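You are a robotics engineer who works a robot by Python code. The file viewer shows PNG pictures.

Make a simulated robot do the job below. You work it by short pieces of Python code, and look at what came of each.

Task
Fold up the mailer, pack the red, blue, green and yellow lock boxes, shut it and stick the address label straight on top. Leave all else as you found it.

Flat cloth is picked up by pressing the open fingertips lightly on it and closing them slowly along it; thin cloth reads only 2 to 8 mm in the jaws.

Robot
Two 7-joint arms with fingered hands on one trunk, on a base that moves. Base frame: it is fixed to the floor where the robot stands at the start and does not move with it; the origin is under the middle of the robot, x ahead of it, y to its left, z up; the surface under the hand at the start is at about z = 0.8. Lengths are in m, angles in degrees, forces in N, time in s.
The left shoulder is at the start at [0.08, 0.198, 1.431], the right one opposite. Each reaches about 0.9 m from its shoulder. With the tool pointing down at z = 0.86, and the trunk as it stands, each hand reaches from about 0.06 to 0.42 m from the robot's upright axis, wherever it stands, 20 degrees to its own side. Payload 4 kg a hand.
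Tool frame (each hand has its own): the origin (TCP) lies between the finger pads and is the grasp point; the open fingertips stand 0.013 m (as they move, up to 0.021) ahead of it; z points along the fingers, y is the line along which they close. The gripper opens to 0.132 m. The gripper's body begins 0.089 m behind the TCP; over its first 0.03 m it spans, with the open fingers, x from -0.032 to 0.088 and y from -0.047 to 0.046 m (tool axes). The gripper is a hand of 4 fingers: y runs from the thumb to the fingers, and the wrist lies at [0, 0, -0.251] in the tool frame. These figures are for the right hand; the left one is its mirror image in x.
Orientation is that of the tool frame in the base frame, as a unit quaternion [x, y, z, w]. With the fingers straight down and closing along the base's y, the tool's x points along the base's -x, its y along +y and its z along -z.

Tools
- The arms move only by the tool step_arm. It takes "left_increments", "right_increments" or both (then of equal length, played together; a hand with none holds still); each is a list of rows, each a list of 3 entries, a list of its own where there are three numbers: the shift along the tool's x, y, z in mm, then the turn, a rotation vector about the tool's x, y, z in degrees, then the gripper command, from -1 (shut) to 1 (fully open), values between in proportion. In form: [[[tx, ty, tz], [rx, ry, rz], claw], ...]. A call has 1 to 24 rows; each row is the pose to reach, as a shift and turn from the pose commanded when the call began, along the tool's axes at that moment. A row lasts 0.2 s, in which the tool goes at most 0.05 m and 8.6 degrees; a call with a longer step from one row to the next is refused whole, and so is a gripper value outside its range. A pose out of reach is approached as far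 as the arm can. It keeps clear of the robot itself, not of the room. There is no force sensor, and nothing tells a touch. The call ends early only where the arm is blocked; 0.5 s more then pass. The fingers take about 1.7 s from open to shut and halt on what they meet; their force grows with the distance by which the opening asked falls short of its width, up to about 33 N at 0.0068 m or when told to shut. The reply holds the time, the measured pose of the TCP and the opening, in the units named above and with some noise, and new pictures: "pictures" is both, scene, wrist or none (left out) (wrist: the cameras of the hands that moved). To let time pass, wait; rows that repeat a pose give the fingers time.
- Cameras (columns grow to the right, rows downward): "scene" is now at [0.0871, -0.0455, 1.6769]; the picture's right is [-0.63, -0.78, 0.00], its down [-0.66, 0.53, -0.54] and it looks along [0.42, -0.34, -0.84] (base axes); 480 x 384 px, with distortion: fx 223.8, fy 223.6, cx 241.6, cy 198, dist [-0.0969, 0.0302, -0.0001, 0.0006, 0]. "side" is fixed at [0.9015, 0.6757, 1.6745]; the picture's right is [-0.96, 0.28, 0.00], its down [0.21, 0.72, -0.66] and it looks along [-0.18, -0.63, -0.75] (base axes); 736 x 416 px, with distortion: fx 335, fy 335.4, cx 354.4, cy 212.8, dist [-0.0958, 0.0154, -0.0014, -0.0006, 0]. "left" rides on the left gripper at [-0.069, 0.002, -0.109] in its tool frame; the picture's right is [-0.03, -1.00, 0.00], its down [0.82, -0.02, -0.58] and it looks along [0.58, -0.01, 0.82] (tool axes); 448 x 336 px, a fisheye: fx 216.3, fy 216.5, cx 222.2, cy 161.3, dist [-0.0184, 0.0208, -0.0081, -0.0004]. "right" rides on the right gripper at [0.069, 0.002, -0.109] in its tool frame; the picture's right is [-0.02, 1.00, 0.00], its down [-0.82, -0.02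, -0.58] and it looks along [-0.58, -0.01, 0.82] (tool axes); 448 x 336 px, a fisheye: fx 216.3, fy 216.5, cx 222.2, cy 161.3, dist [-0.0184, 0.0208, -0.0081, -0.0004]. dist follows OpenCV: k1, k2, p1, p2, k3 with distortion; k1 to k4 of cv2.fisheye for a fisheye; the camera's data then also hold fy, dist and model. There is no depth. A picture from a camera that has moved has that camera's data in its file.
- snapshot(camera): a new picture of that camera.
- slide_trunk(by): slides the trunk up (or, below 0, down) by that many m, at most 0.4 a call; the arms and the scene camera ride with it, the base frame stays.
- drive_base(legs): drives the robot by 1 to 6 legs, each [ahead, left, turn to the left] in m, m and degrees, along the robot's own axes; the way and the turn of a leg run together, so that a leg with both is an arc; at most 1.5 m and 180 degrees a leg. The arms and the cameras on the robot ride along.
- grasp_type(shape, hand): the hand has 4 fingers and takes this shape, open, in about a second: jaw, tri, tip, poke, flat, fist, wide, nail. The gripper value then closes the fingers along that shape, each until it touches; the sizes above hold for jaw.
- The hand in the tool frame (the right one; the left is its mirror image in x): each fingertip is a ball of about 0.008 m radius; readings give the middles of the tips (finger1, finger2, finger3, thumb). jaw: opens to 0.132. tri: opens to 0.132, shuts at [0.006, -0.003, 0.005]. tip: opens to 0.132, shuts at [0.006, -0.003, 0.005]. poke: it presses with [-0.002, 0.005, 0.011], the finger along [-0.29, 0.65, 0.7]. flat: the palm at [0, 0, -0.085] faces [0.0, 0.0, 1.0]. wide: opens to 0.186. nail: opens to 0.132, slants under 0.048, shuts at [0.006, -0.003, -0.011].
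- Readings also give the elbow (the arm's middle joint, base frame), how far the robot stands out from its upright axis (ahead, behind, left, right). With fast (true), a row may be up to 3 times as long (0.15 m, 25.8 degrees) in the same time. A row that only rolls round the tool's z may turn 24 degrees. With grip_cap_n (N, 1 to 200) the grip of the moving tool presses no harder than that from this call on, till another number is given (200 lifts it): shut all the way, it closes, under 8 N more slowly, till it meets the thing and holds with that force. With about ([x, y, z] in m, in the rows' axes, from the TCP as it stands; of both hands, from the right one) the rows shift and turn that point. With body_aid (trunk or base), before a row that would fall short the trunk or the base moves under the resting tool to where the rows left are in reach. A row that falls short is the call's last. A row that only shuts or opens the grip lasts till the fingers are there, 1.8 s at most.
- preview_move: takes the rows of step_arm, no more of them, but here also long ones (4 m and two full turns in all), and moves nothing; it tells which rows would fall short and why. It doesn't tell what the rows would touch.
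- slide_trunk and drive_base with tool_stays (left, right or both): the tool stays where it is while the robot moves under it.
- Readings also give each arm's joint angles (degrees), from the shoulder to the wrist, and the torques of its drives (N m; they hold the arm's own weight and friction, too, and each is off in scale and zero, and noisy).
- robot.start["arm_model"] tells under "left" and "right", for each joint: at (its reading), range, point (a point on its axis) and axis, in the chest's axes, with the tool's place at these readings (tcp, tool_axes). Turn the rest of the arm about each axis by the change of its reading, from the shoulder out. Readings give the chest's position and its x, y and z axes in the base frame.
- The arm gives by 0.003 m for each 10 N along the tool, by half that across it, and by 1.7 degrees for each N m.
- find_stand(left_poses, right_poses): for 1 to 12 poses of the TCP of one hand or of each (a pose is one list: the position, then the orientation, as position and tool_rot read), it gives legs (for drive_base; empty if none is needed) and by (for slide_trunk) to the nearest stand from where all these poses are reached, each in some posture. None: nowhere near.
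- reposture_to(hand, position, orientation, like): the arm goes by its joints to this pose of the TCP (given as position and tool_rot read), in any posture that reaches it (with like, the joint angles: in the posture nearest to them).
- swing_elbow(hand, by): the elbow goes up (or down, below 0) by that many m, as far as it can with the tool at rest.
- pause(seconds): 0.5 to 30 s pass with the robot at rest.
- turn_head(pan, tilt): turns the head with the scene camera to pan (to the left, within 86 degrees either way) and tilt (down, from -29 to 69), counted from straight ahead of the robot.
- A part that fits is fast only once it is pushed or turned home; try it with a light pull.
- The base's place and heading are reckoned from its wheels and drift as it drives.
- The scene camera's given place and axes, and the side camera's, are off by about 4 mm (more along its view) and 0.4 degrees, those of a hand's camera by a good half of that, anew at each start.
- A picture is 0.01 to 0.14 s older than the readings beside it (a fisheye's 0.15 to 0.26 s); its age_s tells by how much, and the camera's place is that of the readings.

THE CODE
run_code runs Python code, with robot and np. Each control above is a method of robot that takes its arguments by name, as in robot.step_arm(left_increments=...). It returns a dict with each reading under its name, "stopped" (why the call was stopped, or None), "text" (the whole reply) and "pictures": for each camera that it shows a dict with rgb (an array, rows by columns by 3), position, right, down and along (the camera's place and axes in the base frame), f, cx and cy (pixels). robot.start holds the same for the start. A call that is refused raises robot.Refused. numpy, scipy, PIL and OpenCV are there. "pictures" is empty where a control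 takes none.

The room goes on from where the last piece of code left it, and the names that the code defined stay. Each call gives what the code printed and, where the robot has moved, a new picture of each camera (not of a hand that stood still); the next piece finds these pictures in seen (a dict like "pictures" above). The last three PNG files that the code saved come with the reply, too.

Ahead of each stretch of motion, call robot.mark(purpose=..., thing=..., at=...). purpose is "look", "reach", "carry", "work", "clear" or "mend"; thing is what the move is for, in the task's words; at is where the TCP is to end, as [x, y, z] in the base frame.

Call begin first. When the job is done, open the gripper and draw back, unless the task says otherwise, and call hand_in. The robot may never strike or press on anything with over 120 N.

Request:
begin()

```text
The code runs in /workdir/runs/start0.
time: 0.0
left_position: [0.456, -0.0527, 0.9715]
left_tool_rot: [0.0, 1.0, -0.001, -0.001]
left_grip_width: 0.1318
left_shape: jaw
left_fingertips: [[-0.0184, 0.0736, 0.0046], [0.0187, 0.0743, 0.0044], [0.0178, -0.0743, 0.005], [-0.0173, -0.0746, 0.0049]]
left_joint angles: [-33.7, 14.5, 14.6, 83.8, 119.5, 148.4, -116.8]
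left_joint torques: [-0.01, 13.43, 11.11, 6.47, -0.03, -0.09, 0.08]
left_elbow: [0.2094, 0.1103, 1.1387]
right_position: [0.2959, -0.3515, 0.9731]
right_tool_rot: [0.0, 1.0, 0.001, -0.001]
right_grip_width: 0.1319
right_shape: jaw
right_fingertips: [[0.0174, 0.0743, 0.0052], [-0.0179, 0.0736, 0.0058], [-0.0179, -0.0745, 0.0051], [0.0179, -0.0745, 0.0054]]
right_joint angles: [35.4, -41.5, 55.9, 96.2, 56.4, -143.2, -69.0]
right_joint torques: [-0.5, 2.89, 9.09, 6.36, -0.12, -0.01, 0.09]
right_elbow: [0.0493, -0.1784, 1.1542]
trunk travel left (down, up): [-0.84, 0.0]
robot x, y, heading: [-0.0024, -0.0032, 0.0]
stands out: [0.551, 0.275, 0.291, 0.434]
chest position: [0.0021, -0.0012, 1.4303]
chest axes: [[1.0, 0.0, -0.0014], [0.0, 1.0, 0.0009], [0.0014, -0.0009, 1.0]]
head pan, tilt: [-38.8, 57.4]
at 0 s; pictures: scene, right, left, side
```

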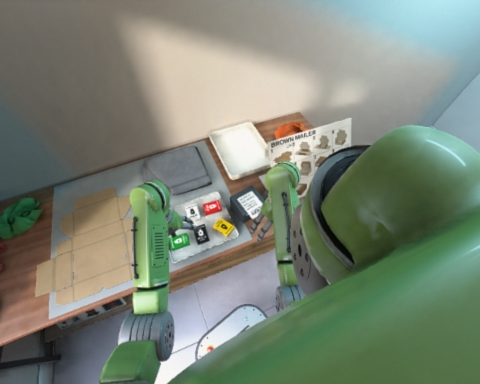

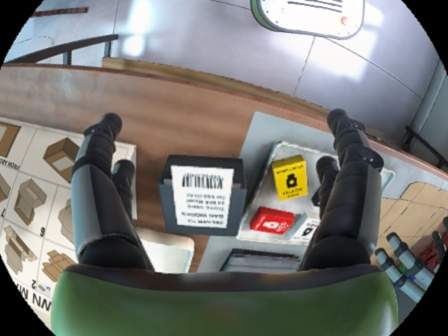

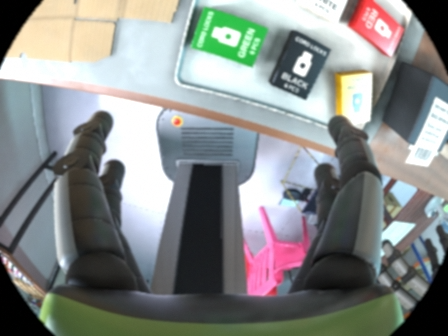

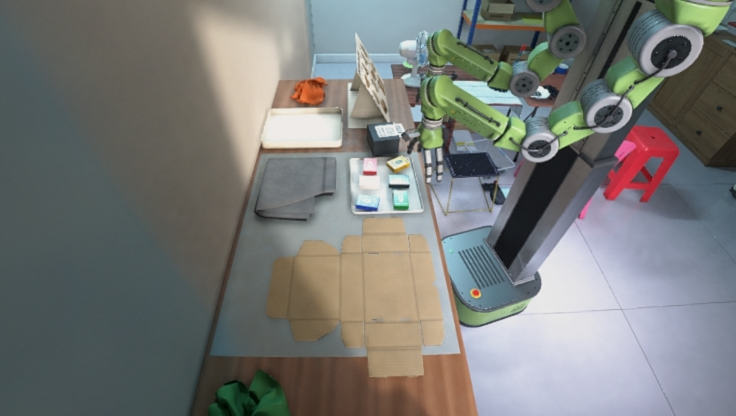

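```python
import cv2, os, json
from PIL import Image
print(os.getcwd())
S=robot.start
print(S.keys())
for k,v in S['pictures'].items():
    print(k,{kk:(vv if kk!='rgb' else vv.shape) for kk,vv in v.items()})
print(S['arm_model'])
print(S['text'])
def save(name,img,scale=1,box=None):
    if box is not None:
        x0,y0,x1,y1=box; img=img[y0:y1,x0:x1]
    if scale!=1: img=cv2.resize(img,None,fx=scale,fy=scale,interpolation=cv2.INTER_CUBIC)
    Image.fromarray(img).save(name)
P=S['pictures']
save('a.png',P['side']['rgb'],4,(200,130,480,400))
save('b.png',P['scene']['rgb'],3)
save('c.png',P['right']['rgb'],3)
```

```text
/workdir/runs/start0
dict_keys(['stopped', 'text', 'time', 'left_position', 'left_tool_rot', 'left_grip_width', 'left_shape', 'left_fingertips', 'left_joint angles', 'left_joint torques', 'left_elbow', 'right_position', 'right_tool_rot', 'right_grip_width', 'right_shape', 'right_fingertips', 'right_joint angles', 'right_joint torques', 'right_elbow', 'trunk travel left (down, up)', 'robot x, y, heading', 'stands out', 'chest position', 'chest axes', 'head pan, tilt', 'pictures', 'arm_model'])
scene {'position': array([ 0.0871, -0.0455,  1.6769]), 'right': array([-6.270e-01, -7.791e-01,  2.000e-04]), 'down': array([-0.6569,  0.5285, -0.5377]), 'along': array([ 0.4188, -0.3372, -0.8431]), 'f': 223.8, 'cx': 241.6, 'cy': 198.0, 'fy': 223.6, 'dist': array([-0.0969,  0.0302, -0.0001,  0.0006,  0.    ]), 'model': 'radial', 'age_s': 0.08, 'rgb': (384, 480, 3)}
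right {'position': array([ 0.2262, -0.3491,  1.0821]), 'right': array([ 2.440e-02,  9.997e-01, -4.000e-04]), 'down': array([ 0.8161, -0.0197,  0.5775]), 'along': array([ 0.5773, -0.0144, -0.8164]), 'f': 216.3, 'cx': 222.2, 'cy': 161.3, 'fy': 216.5, 'dist': array([-0.0184,  0.0208, -0.0081, -0.0004]), 'model': 'fisheye', 'age_s': 0.21, 'rgb': (336, 448, 3)}
left {'position': array([ 0.5262, -0.0517,  1.0808]), 'right': array([ 0.0259, -0.9997, -0.001 ]), 'down': array([-0.8156, -0.0217,  0.5782]), 'along': array([-0.5781, -0.0143, -0.8158]), 'f': 216.3, 'cx': 222.2, 'cy': 161.3, 'fy': 216.5, 'dist': array([-0.0184,  0.0208, -0.0081, -0.0004]), 'model': 'fisheye', 'age_s': 0.183, 'rgb': (336, 448, 3)}
side {'position': array([0.9015, 0.6757, 1.6745]), 'right': array([-0.9606,  0.2779,  0.    ]), 'down': array([ 0.2092,  0.7233, -0.658 ]), 'along': array([-0.1829, -0.6321, -0.753 ]), 'f': 335.0, 'cx': 354.4, 'cy': 212.8, 'fy': 335.4, 'dist': array([-0.0958,  0.0154, -0.0014, -0.0006,  0.    ]), 'model': 'radial', 'age_s': 0.098, 'rgb': (416, 736, 3)}
{'left': {'at': [-33.69, 14.49, 14.61, 83.79, 119.49, 148.4, -116.81], 'range': [[-107.0, 107.0], [-66.0, 124.0], [-26.0, 95.0], [2.0, 147.0], [-164.0, 164.0], [-164.0, 164.0], [-172.0, 172.0]], 'point': [[0.0778, 0.1989, 0.1001], [0.078, 0.1988, 0.0001], [0.1132, 0.1754, -0.1625], [0.2075, 0.1125, -0.2915], [0.294, 0.0548, -0.2866], [0.4529, -0.0511, -0.2056], [0.4531, -0.0512, -0.2756]], 'axis': [[-0.0014, 0.0009, 1.0], [-0.5546, -0.8321, 0.0], [-0.5546, -0.8321, 0.0], [-0.5546, -0.8321, 0.0], [-0.7661, 0.5107, -0.3903], [-0.3916, 0.7733, 0.4987], [-0.0018, 0.001, 1.0]], 'slides': [False, False, False, False, False, False, False], 'tcp': [0.4534, -0.0513, -0.4569], 'tool_axes': [[-1.0, -0.0001, -0.0018], [-0.0001, 1.0, -0.001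], [0.0018, -0.001, -1.0]]}, 'right': {'at': [35.37, -41.55, 55.88, 96.18, 56.35, -143.17, -69.04], 'range': [[-107.0, 107.0], [-66.0, 124.0], [-26.0, 95.0], [2.0, 147.0], [-164.0, 164.0], [-164.0, 164.0], [-172.0, 172.0]], 'point': [[0.0778, -0.1962, 0.1005], [0.078, -0.1962, 0.0004], [-0.0127, -0.1319, -0.1254], [0.0499, -0.1763, -0.2791], [0.1348, -0.2365, -0.2785], [0.2931, -0.349, -0.2054], [0.2933, -0.349, -0.2754]], 'axis': [[0.0014, -0.0009, -1.0], [-0.5788, -0.8154, -0.0001], [-0.5788, -0.8154, -0.0001], [-0.5788, -0.8154, -0.0001], [0.7632, -0.5418, 0.352], [0.311, -0.8091, -0.4987], [0.0018, -0.0011, -1.0]], 'slides': [False, False, False, False, False, False, False], 'tcp': [0.2936, -0.3492, -0.4568], 'tool_axes': [[-1.0, -0.0004, -0.0018], [-0.0004, 1.0, -0.0011], [0.0018, -0.0011, -1.0]]}}
time: 0.0
left_position: [0.456, -0.0527, 0.9715]
left_tool_rot: [0.0, 1.0, -0.001, -0.001]
left_grip_width: 0.1318
left_shape: jaw
left_fingertips: [[-0.0184, 0.0736, 0.0046], [0.0187, 0.0743, 0.0044], [0.0178, -0.0743, 0.005], [-0.0173, -0.0746, 0.0049]]
left_joint angles: [-33.7, 14.5, 14.6, 83.8, 119.5, 148.4, -116.8]
left_joint torques: [-0.01, 13.43, 11.11, 6.47, -0.03, -0.09, 0.08]
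left_elbow: [0.2094, 0.1103, 1.1387]
right_position: [0.2959, -0.3515, 0.9731]
right_tool_rot: [0.0, 1.0, 0.001, -0.001]
right_grip_width: 0.1319
right_shape: jaw
right_fingertips: [[0.0174, 0.0743, 0.0052], [-0.0179, 0.0736, 0.0058], [-0.0179, -0.0745, 0.0051], [0.0179, -0.0745, 0.0054]]
right_joint angles: [35.4, -41.5, 55.9, 96.2, 56.4, -143.2, -69.0]
right_joint torques: [-0.5, 2.89, 9.09, 6.36, -0.12, -0.01, 0.09]
right_elbow: [0.0493, -0.1784, 1.1542]
trunk travel left (down, up): [-0.84, 0.0]
robot x, y, heading: [-0.0024, -0.0032, 0.0]
stands out: [0.551, 0.275, 0.291, 0.434]
chest position: [0.0021, -0.0012, 1.4303]
chest axes: [[1.0, 0.0, -0.0014], [0.0, 1.0, 0.0009], [0.0014, -0.0009, 1.0]]
head pan, tilt: [-38.8, 57.4]
at 0 s; pictures: a.png, b.png, c.png
```

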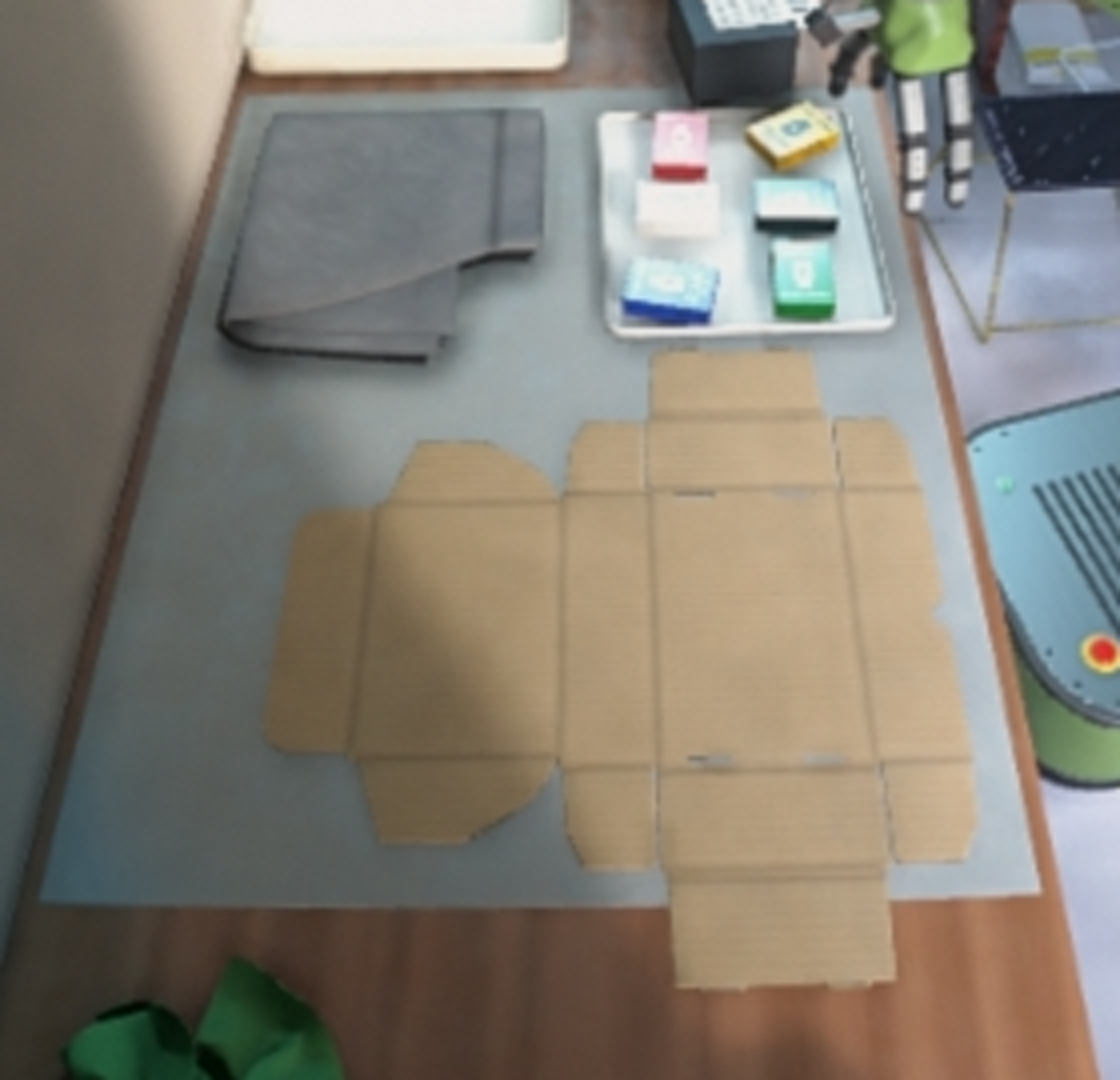

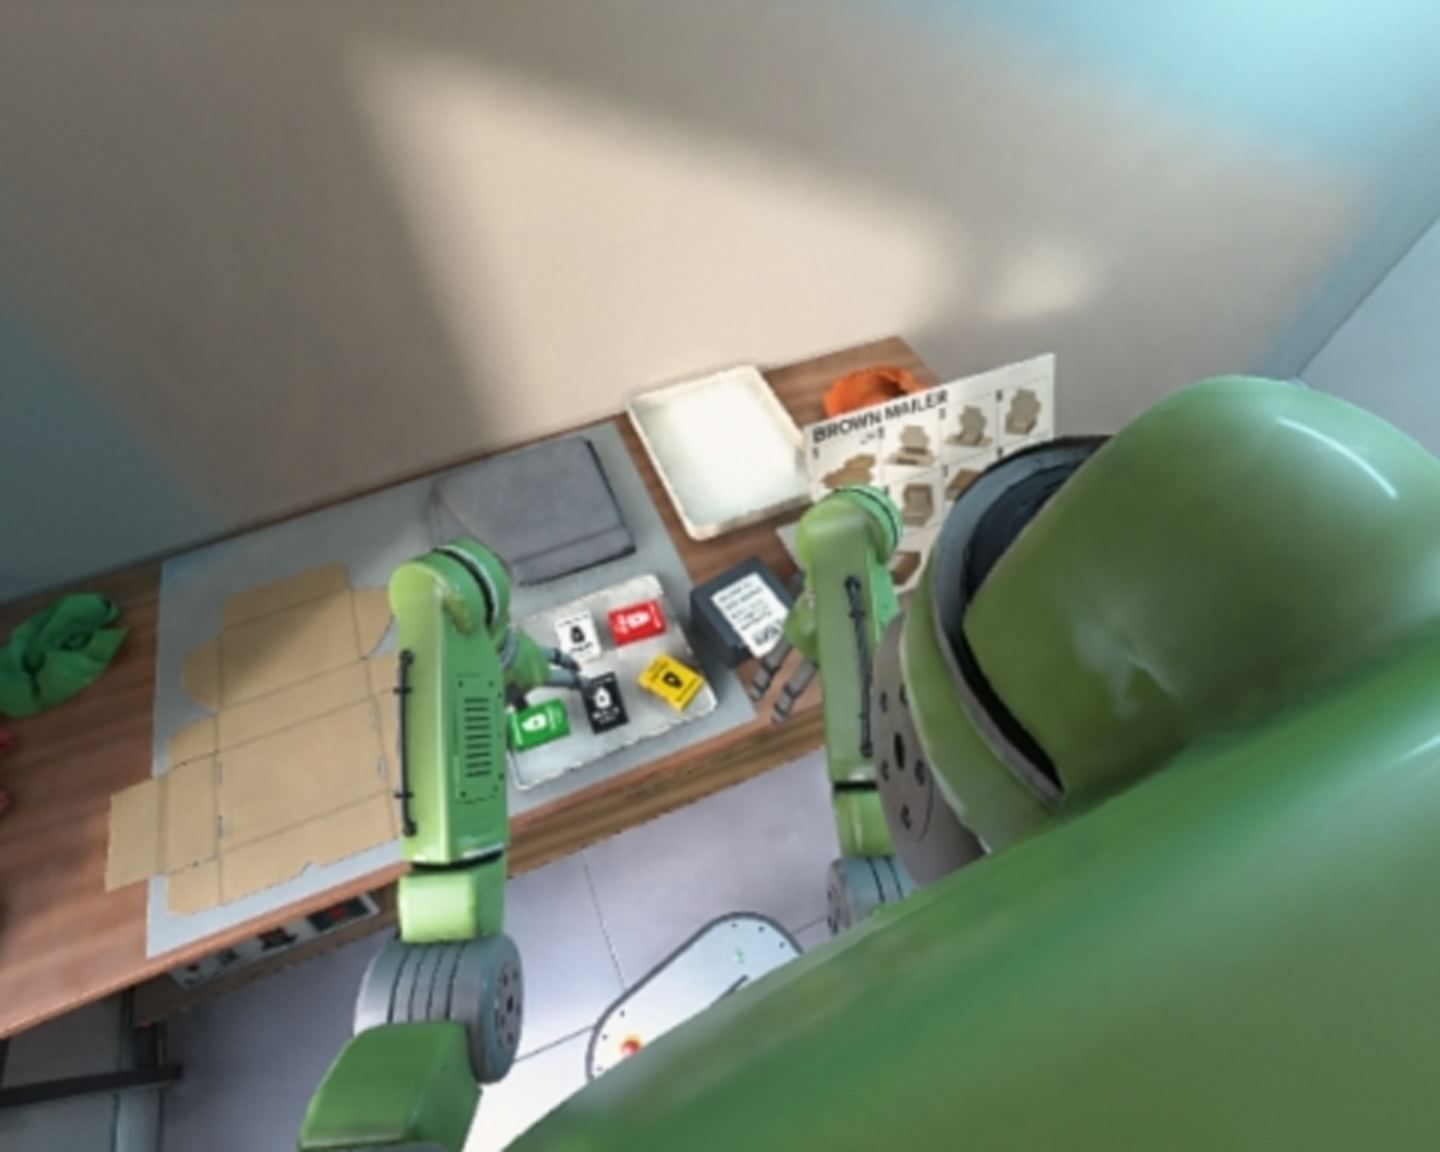

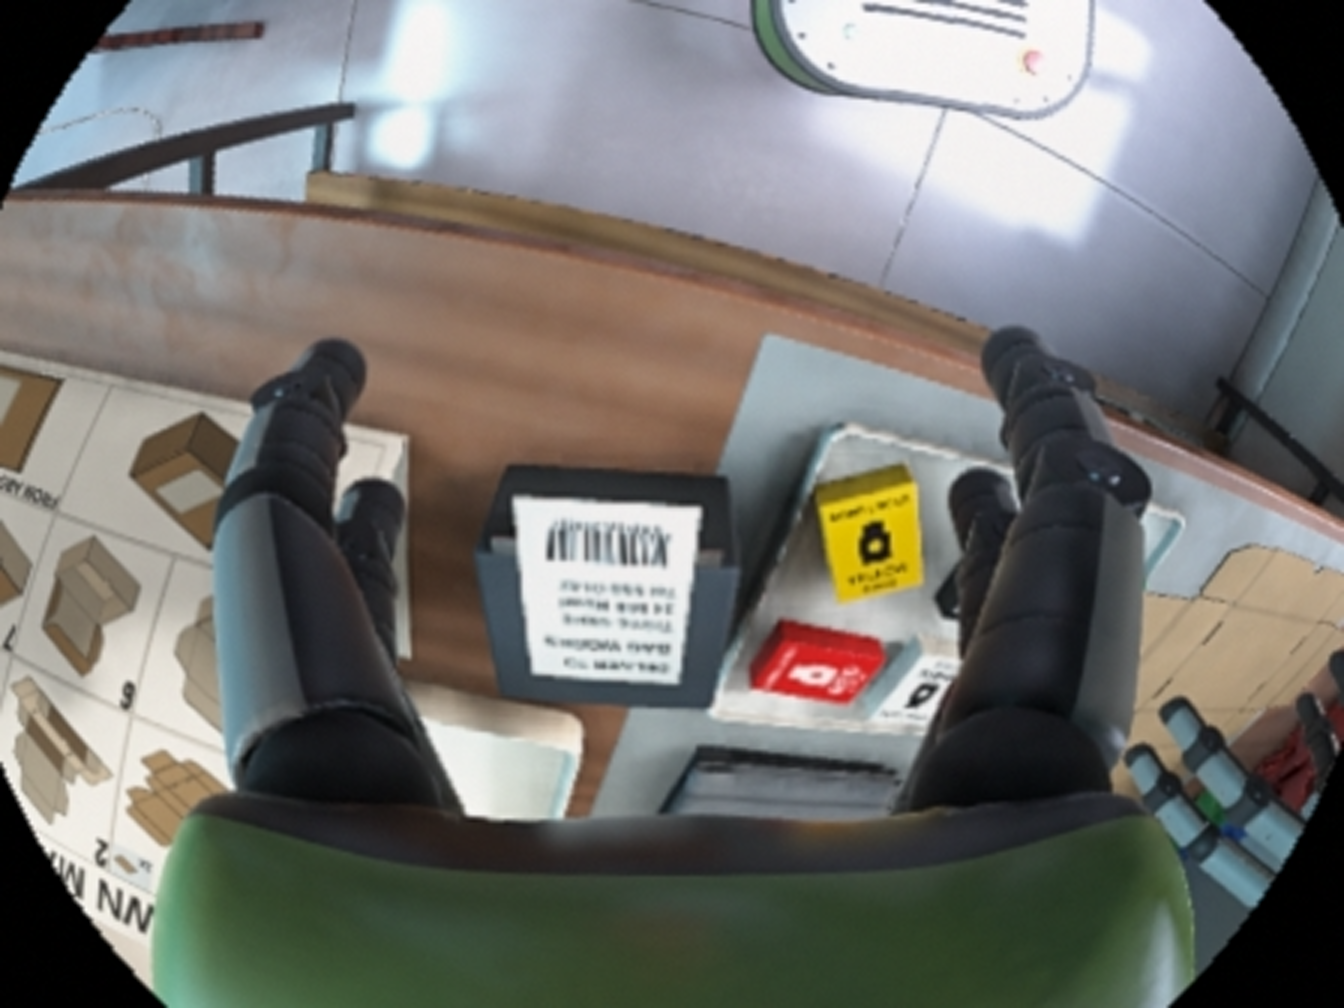

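```python
from scipy.spatial.transform import Rotation as Rot
np.set_printoptions(precision=4,suppress=True,linewidth=160)
def camR(c):
    M=np.array([c['right'],c['down'],c['along']],float)
    u,s,vt=np.linalg.svd(M); return u@vt
def proj(c,P):
    P=np.atleast_2d(np.asarray(P,float))
    X=(P-c['position'])@camR(c).T
    d=c['dist']
    if c['model']=='fisheye':
        r=np.hypot(X[:,0],X[:,1]); th=np.arctan2(r,X[:,2])
        td=th*(1+d[0]*th**2+d[1]*th**4+d[2]*th**6+d[3]*th**8)
        s=td/np.maximum(r,1e-9); x=X[:,0]*s;y=X[:,1]*s
        bad=th>1.45
    else:
        a=X[:,0]/X[:,2];b=X[:,1]/X[:,2];r2=a*a+b*b
        k=1+d[0]*r2+d[1]*r2**2+d[4]*r2**3
        x=a*k+2*d[2]*a*b+d[3]*(r2+2*a*a); y=b*k+d[2]*(r2+2*b*b)+2*d[3]*a*b
        bad=(X[:,2]<=0)|(r2>4)
    uv=np.stack([c['f']*x+c['cx'],c['fy']*y+c['cy']],1); uv[bad]=-1000
    return uv
def ray(c,uv):
    uv=np.atleast_2d(np.asarray(uv,float))
    K=np.array([[c['f'],0,c['cx']],[0,c['fy'],c['cy']],[0,0,1]])
    if c['model']=='fisheye':
        d=c['dist'];x=(uv[:,0]-c['cx'])/c['f'];y=(uv[:,1]-c['cy'])/c['fy'];td=np.hypot(x,y);th=td.copy()
        for i in range(30): th=td/(1+d[0]*th**2+d[1]*th**4+d[2]*th**6+d[3]*th**8)
        s=np.sin(th)/np.maximum(td,1e-9); D=np.stack([x*s,y*s,np.cos(th)],1)
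    else:
        n=cv2.undistortPointsIter(uv.reshape(-1,1,2),K,np.array(c['dist'],float),None,None,(3,50,1e-9)).reshape(-1,2)
        D=np.c_[n,np.ones(len(n))]
    D=D@camR(c); return D/np.linalg.norm(D,axis=1,keepdims=True)
def onz(c,uv,z):
    D=ray(c,uv); t=(z-c['position'][2])/D[:,2]; return c['position']+D*t[:,None]
def tri(obs):
    A=np.zeros((3,3));b=np.zeros(3)
    for c,uv in obs:
        d=ray(c,uv)[0];M=np.eye(3)-np.outer(d,d);A+=M;b+=M@c['position']
    p=np.linalg.solve(A,b)
    return p,[np.linalg.norm(np.cross(p-c['position'],ray(c,uv)[0])) for c,uv in obs]
def topview(c,z,o,ex,ey,xr,yr,res=0.001,grid=0.05):
    # image up = +ex, image left = +ey
    xs=np.arange(xr[1],xr[0],-res);ys=np.arange(yr[1],yr[0],-res)
    Yg,Xg=np.meshgrid(ys,xs)
    Pn=np.array([o[0],o[1],z])+Xg.reshape(-1,1)*np.array([ex[0],ex[1],0])+Yg.reshape(-1,1)*np.array([ey[0],ey[1],0])
    uv=proj(c,Pn).astype(np.float32).reshape(len(xs),len(ys),2)
    im=cv2.remap(c['rgb'],uv[...,0],uv[...,1],cv2.INTER_CUBIC)
    im=np.ascontiguousarray(im)
    if grid:
        for x in np.arange(np.ceil(xr[0]/grid)*grid,xr[1],grid):
            r=int(round((xr[1]-x)/res)); cv2.putText(im,'%.0f'%(x*1000),(2,r+4),0,0.4,(255,255,0),1)
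            for y in np.arange(np.ceil(yr[0]/grid)*grid,yr[1],grid):
                cc=int(round((yr[1]-y)/res)); cv2.drawMarker(im,(cc,r),(255,0,0),cv2.MARKER_CROSS,5,1)
        for y in np.arange(np.ceil(yr[0]/grid)*grid,yr[1],grid):
            cc=int(round((yr[1]-y)/res)); cv2.putText(im,'%.0f'%(y*1000),(cc-12,12),0,0.4,(255,255,0),1)
    return im
def snap(name,n=1):
    cs=[robot.snapshot(camera=name)['pictures'][name] for i in range(n)]
    c=dict(cs[-1]); c['rgb']=np.mean([k['rgb'].astype(float) for k in cs],0).round().astype(np.uint8)
    for k in ['position','right','down','along']: c[k]=np.mean([q[k] for q in cs],0)
    return c
side0=snap('side',6); scene0=snap('scene',6); left0=snap('left',4); right0=snap('right',4)
# mat corners
for a,b in [((200+1041/4,130+892/4),(147/3,957/3)),((200+40/4,130+902/4),(162/3,560/3)),((200+243/4,130+97/4),(613/3,421/3)),((200+895/4,130+981/4),(106/3,891/3))]:
    a=np.array(a)-0.5+0.125;b=np.array(b)-0.5+1/6
    print(tri([(side0,a),(scene0,b)]))
save('a.png',topview(side0,0.8,(0,0),(1,0),(0,1),(0.15,1.1),(-0.65,0.65)))
save('b.png',topview(scene0,0.8,(0,0),(1,0),(0,1),(0.15,1.1),(-0.65,0.65)))
save('c.png',left0['rgb'],3)
```

```text
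(array([0.5585, 0.4815, 0.7997]), [np.float64(0.0019195546443404328), np.float64(0.001919554644340323)])
(array([1.1857, 0.3094, 0.7982]), [np.float64(0.0017536950687196376), np.float64(0.001753695068719625)])
(array([ 0.9716, -0.4825,  0.7911]), [np.float64(0.004486344596984341), np.float64(0.00448634459698452)])
(array([0.6715, 0.5049, 0.8003]), [np.float64(0.0022084600026471696), np.float64(0.0022084600026471956)])
at 0 s; pictures: a.png, b.png, c.png
```

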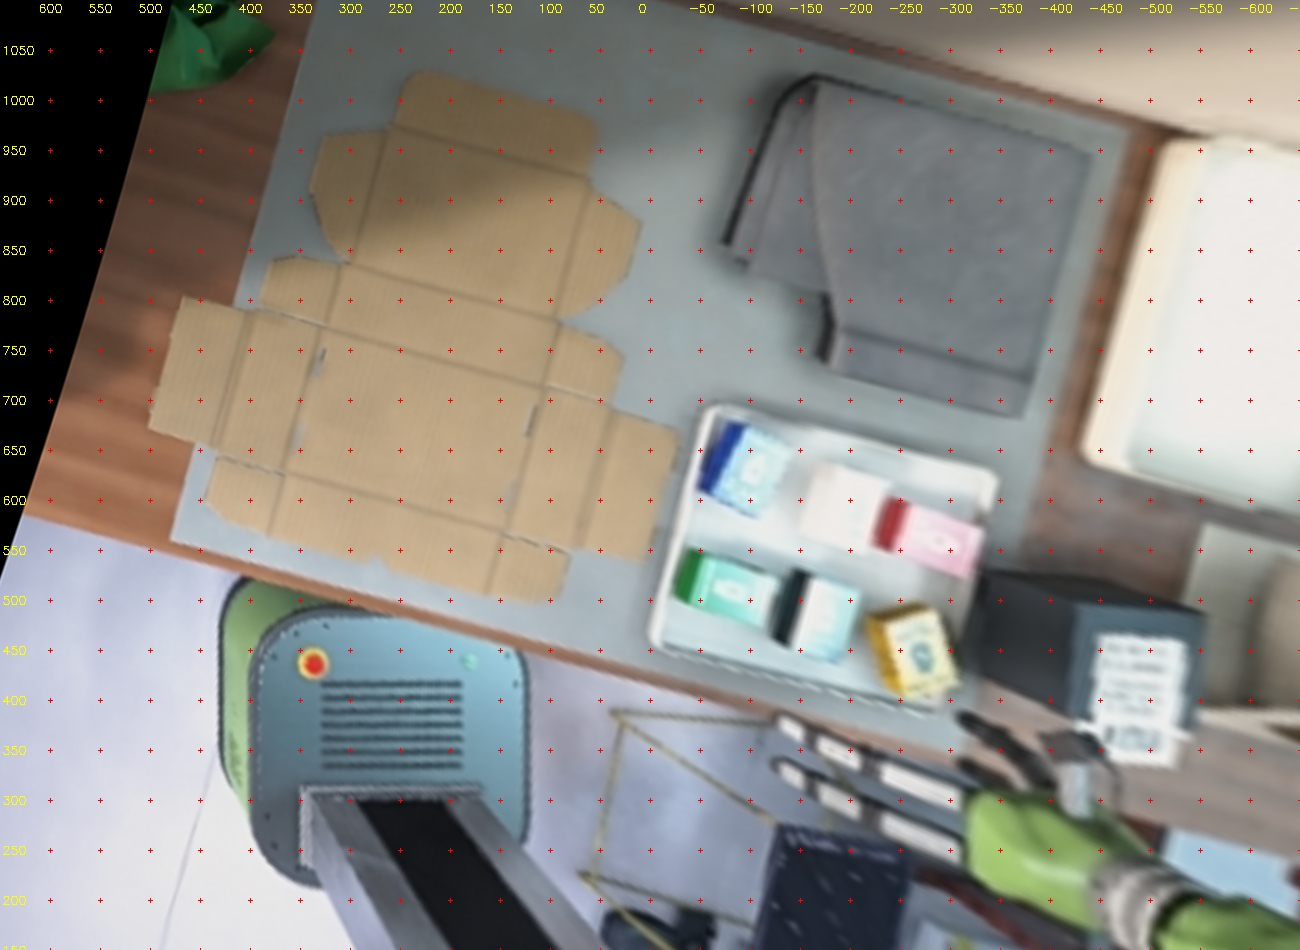

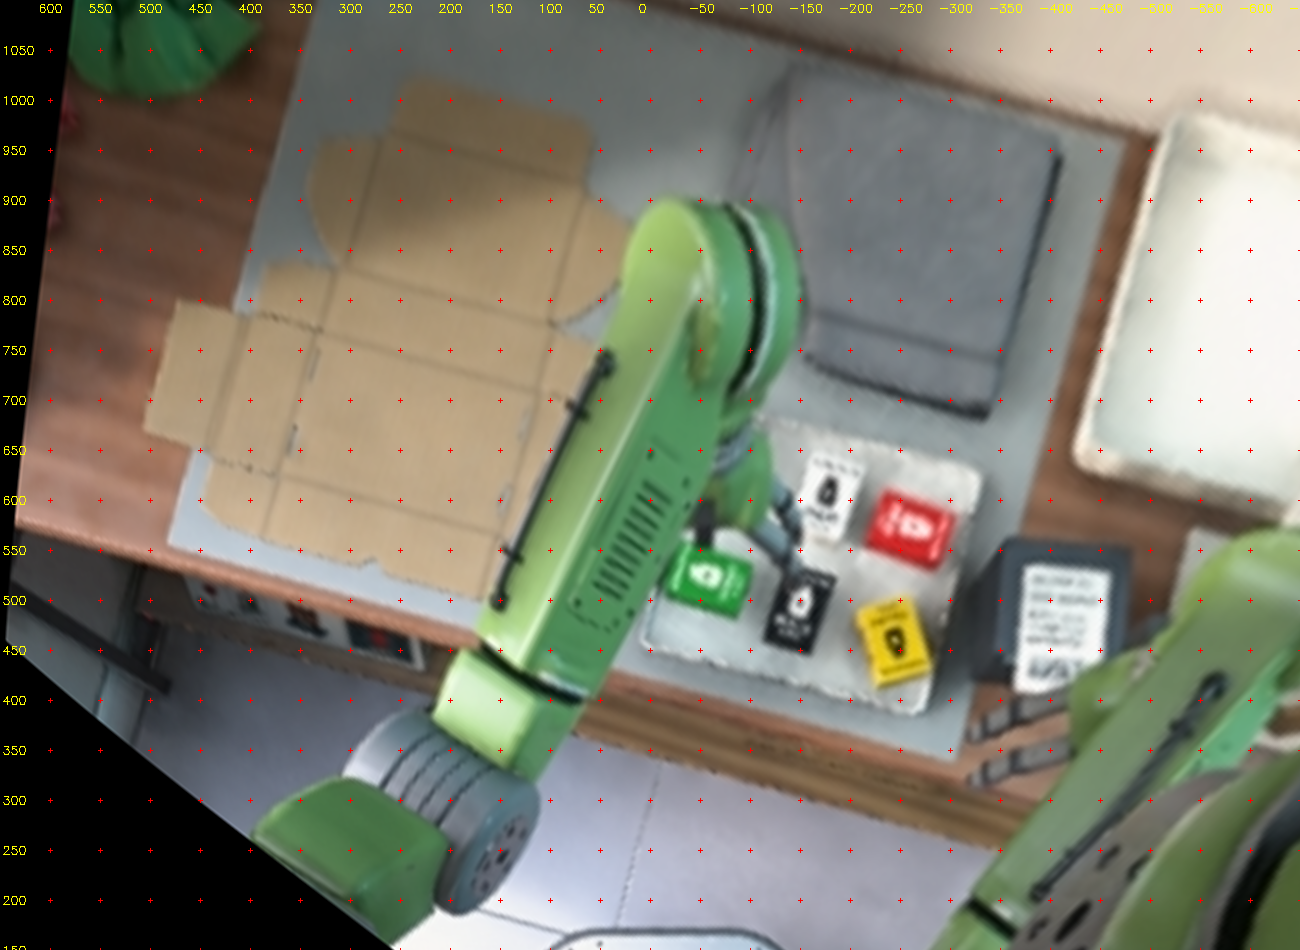

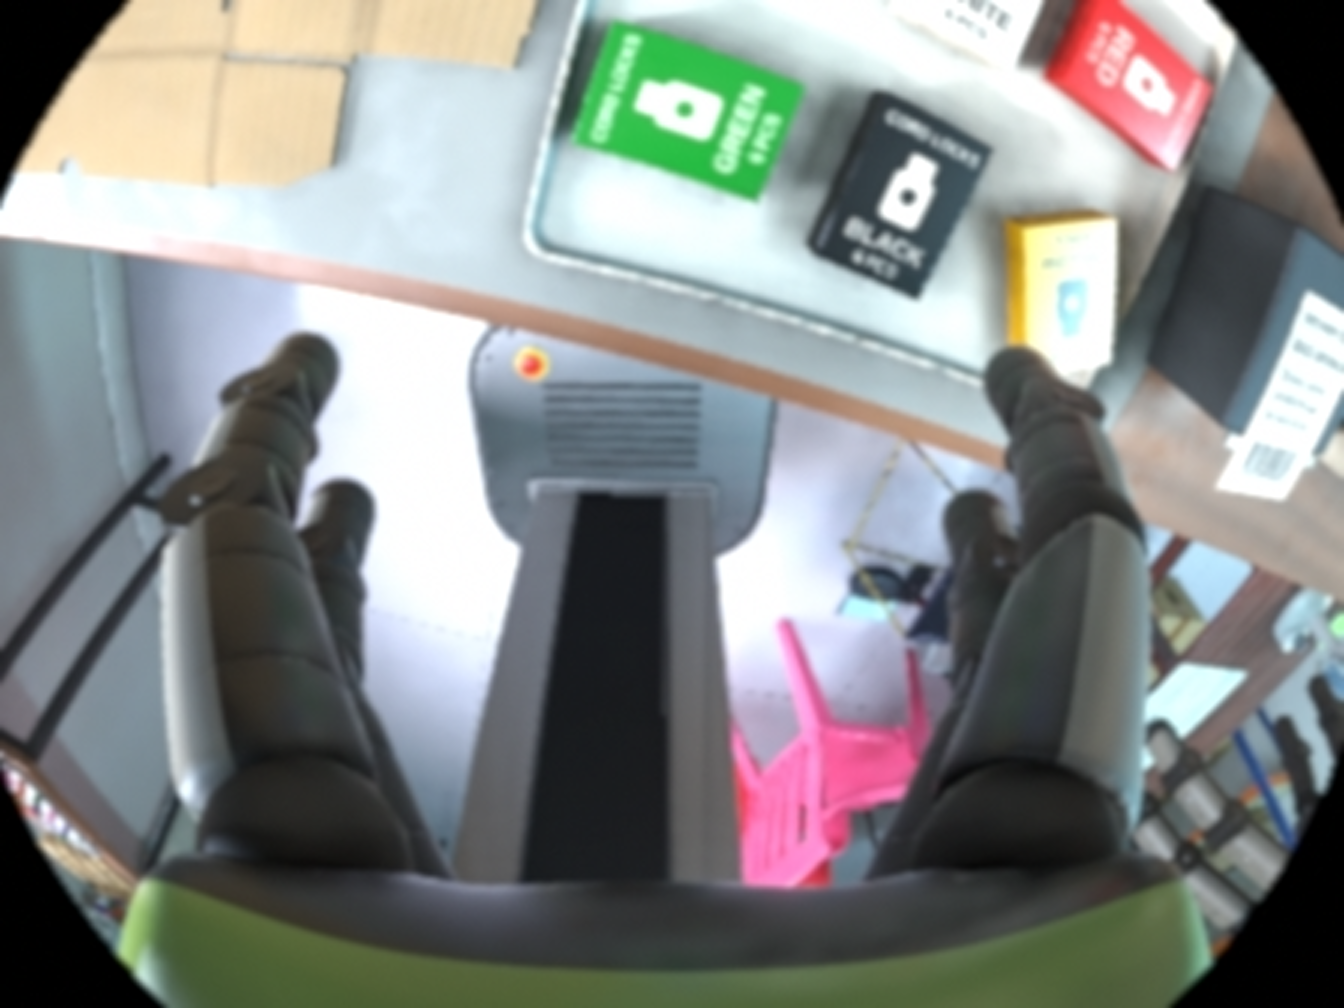

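```python
th=np.radians(-14.3); ex=(np.cos(th),np.sin(th)); ey=(-np.sin(th),np.cos(th))
o=(0.670,0.236)
side0=snap('side',12)
save('a.png',topview(side0,0.802,o,ex,ey,(-0.2,0.38),(-0.31,0.31),res=0.0005))
def virt(c,center_uv,up,fov=50,W=1200,H=900):
    d=ray(c,center_uv)[0]; r=np.cross(d,up); r/=np.linalg.norm(r); dn=np.cross(d,r)
    f=W/2/np.tan(np.radians(fov/2))
    u,v=np.meshgrid(np.arange(W)-W/2,np.arange(H)-H/2)
    D=d+u.reshape(-1,1)/f*r+v.reshape(-1,1)/f*dn
    uv=proj(c,c['position']+D).astype(np.float32).reshape(H,W,2)
    return cv2.remap(c['rgb'],uv[...,0],uv[...,1],cv2.INTER_CUBIC)
right0=snap('right',10); scene0=snap('scene',12)
save('b.png',virt(right0,(35,200),np.array([0,0,1.]),60))
save('c.png',scene0['rgb'],10,(255,110,365,205))
```

```text
at 0 s; pictures: a.png, b.png, c.png
```

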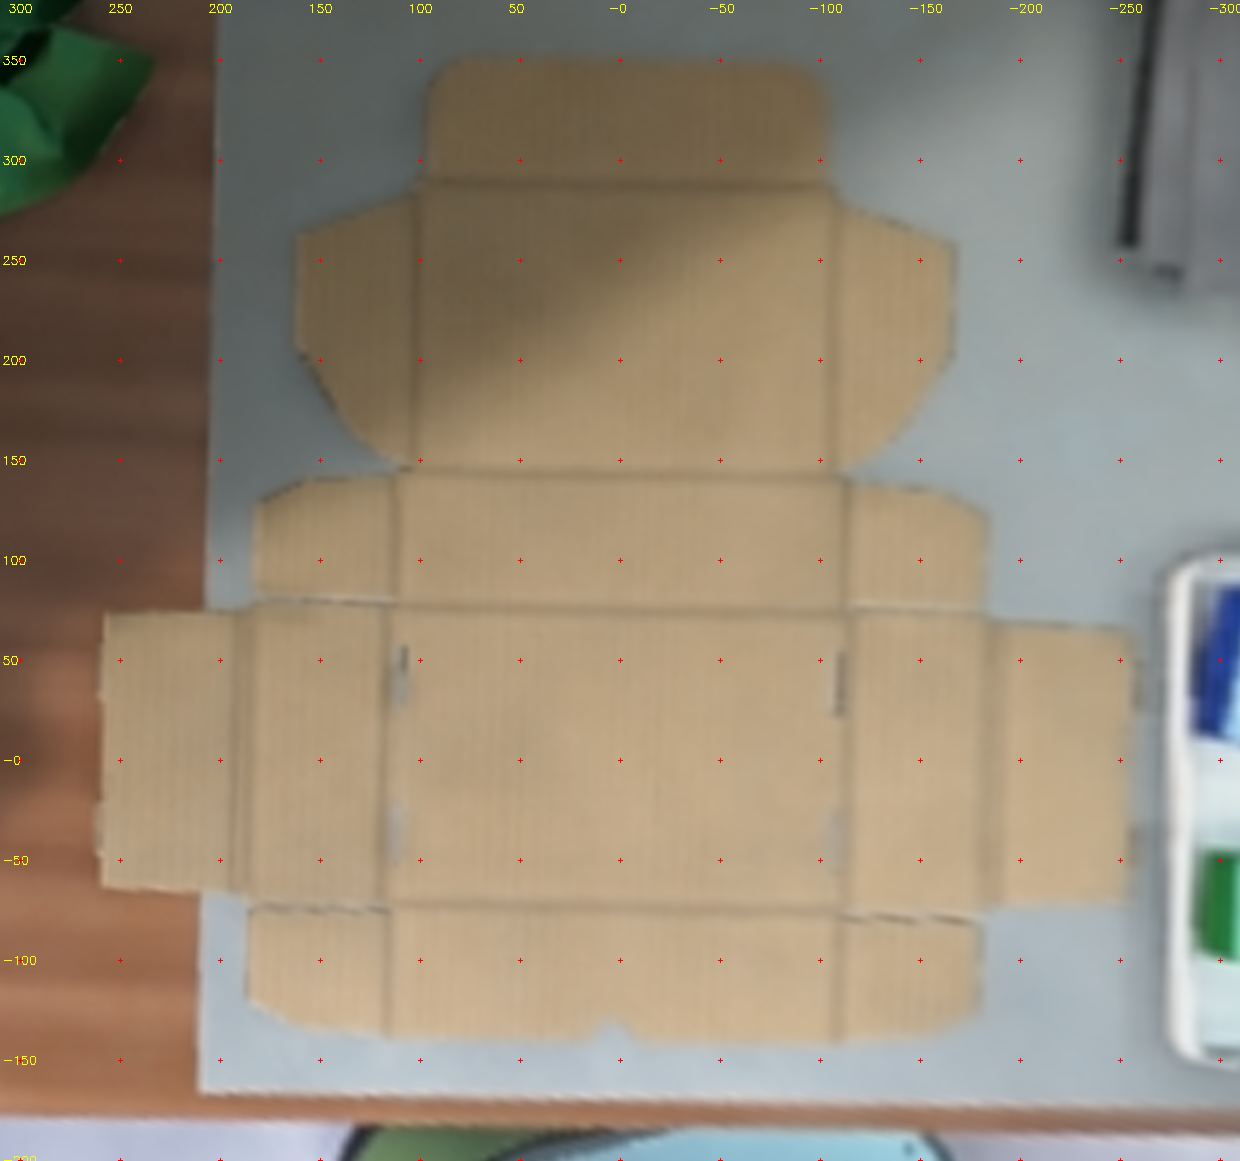

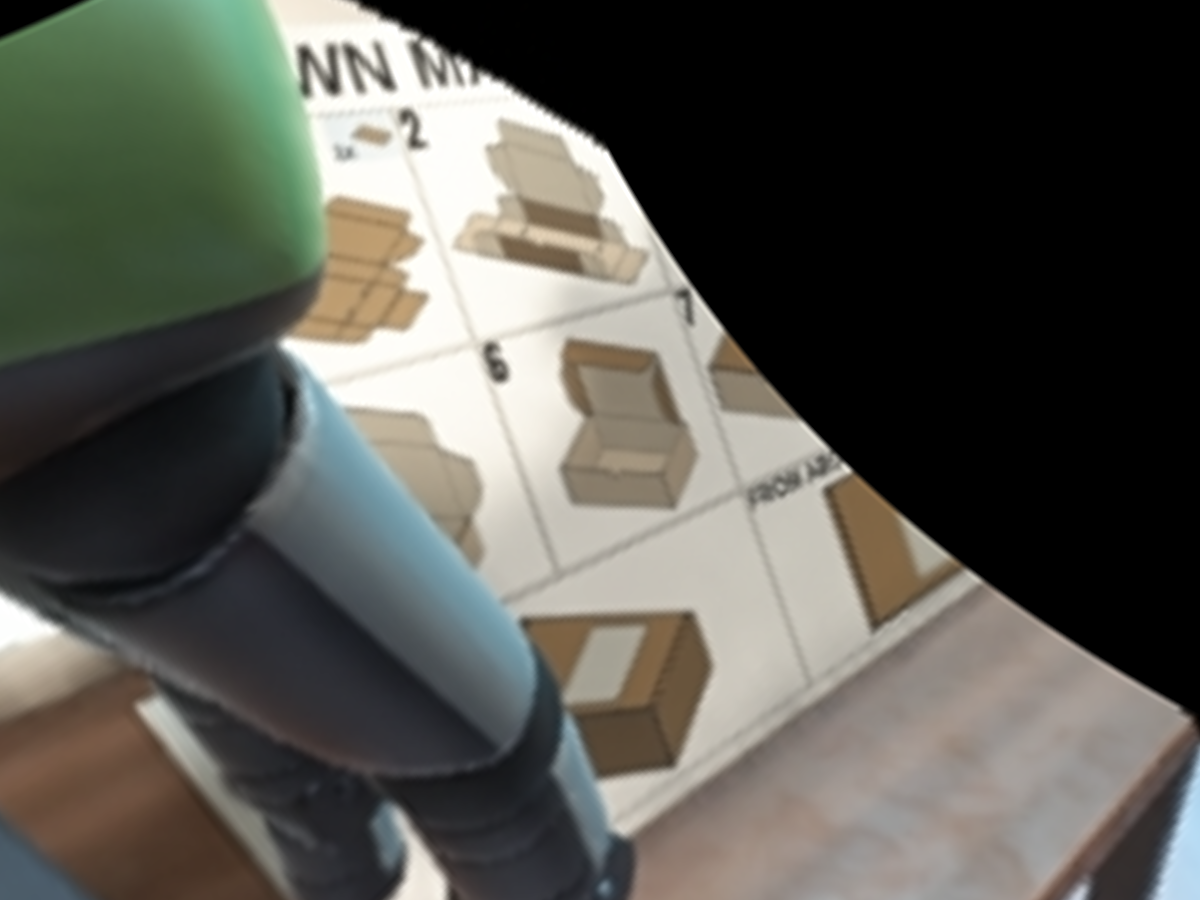

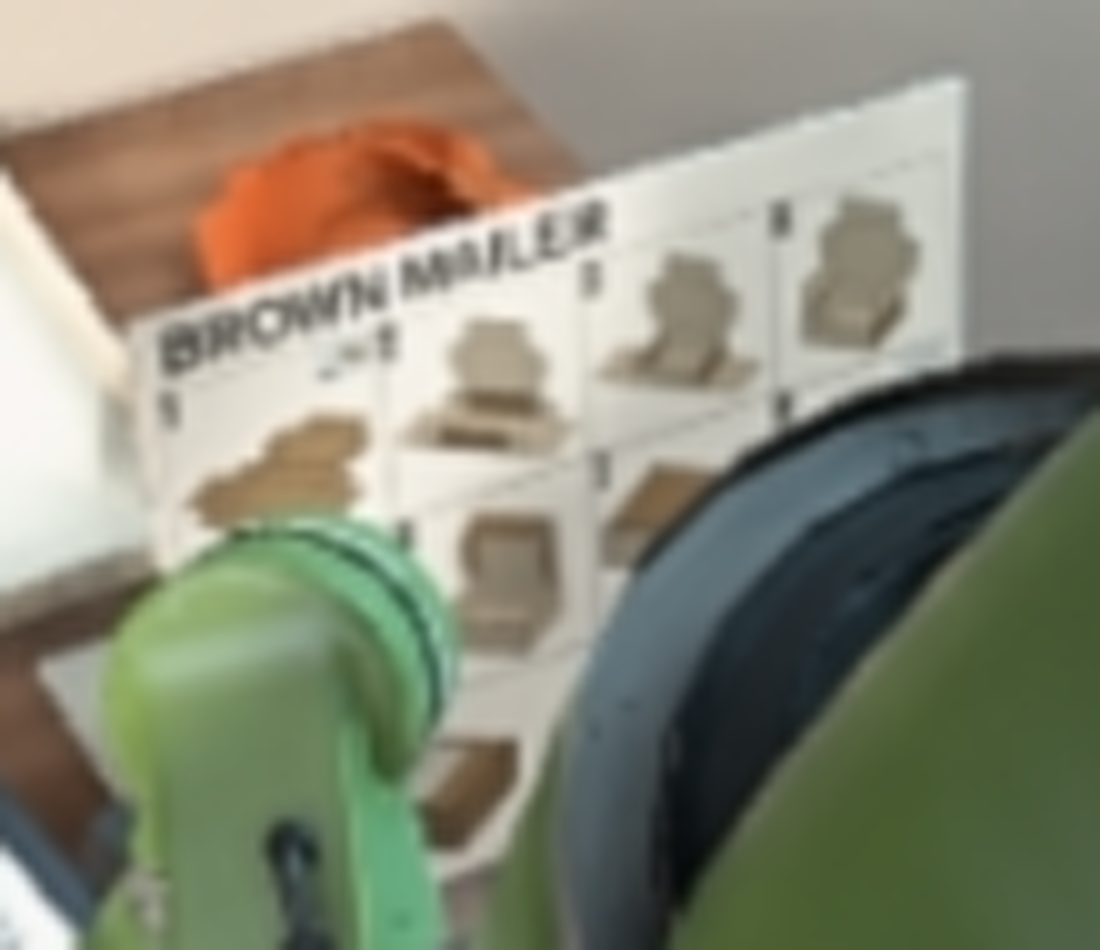

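```python
from scipy.optimize import least_squares
AM=S['arm_model']
def fk_chest(h,q,allpts=False):
    m=AM[h]; R=np.eye(3); t=np.zeros(3); pts=[]
    for i in range(7):
        p=np.array(m['point'][i]); a=np.array(m['axis'][i]); a=a/np.linalg.norm(a)
        pts.append(R@p+t)
        Ri=Rot.from_rotvec(a*np.radians(q[i]-m['at'][i])).as_matrix()
        t=t+R@(p-Ri@p); R=R@Ri
    P=R@np.array(m['tcp'])+t; Rt=R@np.array(m['tool_axes']).T
    return (P,Rt,pts) if allpts else (P,Rt)
for h in ['left','right']:
    m=AM[h]; pts=np.array(m['point']); print(np.linalg.norm(np.diff(pts,axis=0),axis=1))
    print(fk_chest(h,[0,0,0,0,0,0,0],True))
save('a.png',scene0['rgb'],5,(0,220,300,384))
save('b.png',side0['rgb'],4,(400,150,640,400))
# stretcher: left end of light wood beam seen by right cam
print(onz(right0,[(310/3,175/3),(310/3,200/3),(980/3,330/3)],0.1),onz(right0,[(310/3,175/3),(980/3,330/3)],0.3))
print(onz(scene0,[(510/3,878/3),(825/3,748/3),(135/3,1025/3)],0.1),onz(scene0,[(510/3,878/3),(825/3,748/3),(135/3,1025/3)],0.3))
save('c.png',topview(side0,0.2,(0,0),(1,0),(0,1),(-0.5,0.5),(-0.5,0.5)))
```

```text
[0.1    0.168  0.1717 0.1041 0.2074 0.07  ]
(array([ 0.0791,  0.198 , -0.8922]), array([[-0.    ,  1.    ,  0.0012],
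       [ 1.    ,  0.    , -0.0011],
       [-0.0011,  0.0012, -1.    ]]), [array([0.0778, 0.1989, 0.1001]), array([0.078 , 0.1988, 0.0001]), array([ 0.0782,  0.1987, -0.1679]), array([ 0.1145,  0.1985, -0.3358]), array([ 0.0785,  0.1984, -0.4334]), array([ 0.0787,  0.1981, -0.6409]), array([ 0.0788,  0.1981, -0.7109])])
[0.1001 0.1679 0.1718 0.1041 0.2075 0.07  ]
(array([ 0.0794, -0.1969, -0.892 ]), array([[ 0.    ,  1.    ,  0.0015],
       [ 1.    , -0.    , -0.0008],
       [-0.0008,  0.0015, -1.    ]]), [array([ 0.0778, -0.1962,  0.1005]), array([ 0.0779, -0.1962,  0.0004]), array([ 0.0781, -0.1964, -0.1675]), array([ 0.1144, -0.1965, -0.3354]), array([ 0.0785, -0.1966, -0.4331]), array([ 0.0789, -0.1968, -0.6406]), array([ 0.0791, -0.1968, -0.7106])])
[[ 0.2962 -0.9275  0.1   ]
 [ 0.3383 -0.9359  0.1   ]
 [ 0.6062  0.1868  0.1   ]] [[ 0.282  -0.8097  0.3   ]
 [ 0.5288  0.0777  0.3   ]]
[[ 0.5838  0.1725  0.1   ]
 [ 0.3686 -0.5868  0.1   ]
 [ 0.8106  0.9563  0.1   ]] [[ 0.5208  0.1448  0.3   ]
 [ 0.3329 -0.5181  0.3   ]
 [ 0.7188  0.8292  0.3   ]]
at 0 s; pictures: a.png, b.png, c.png
```

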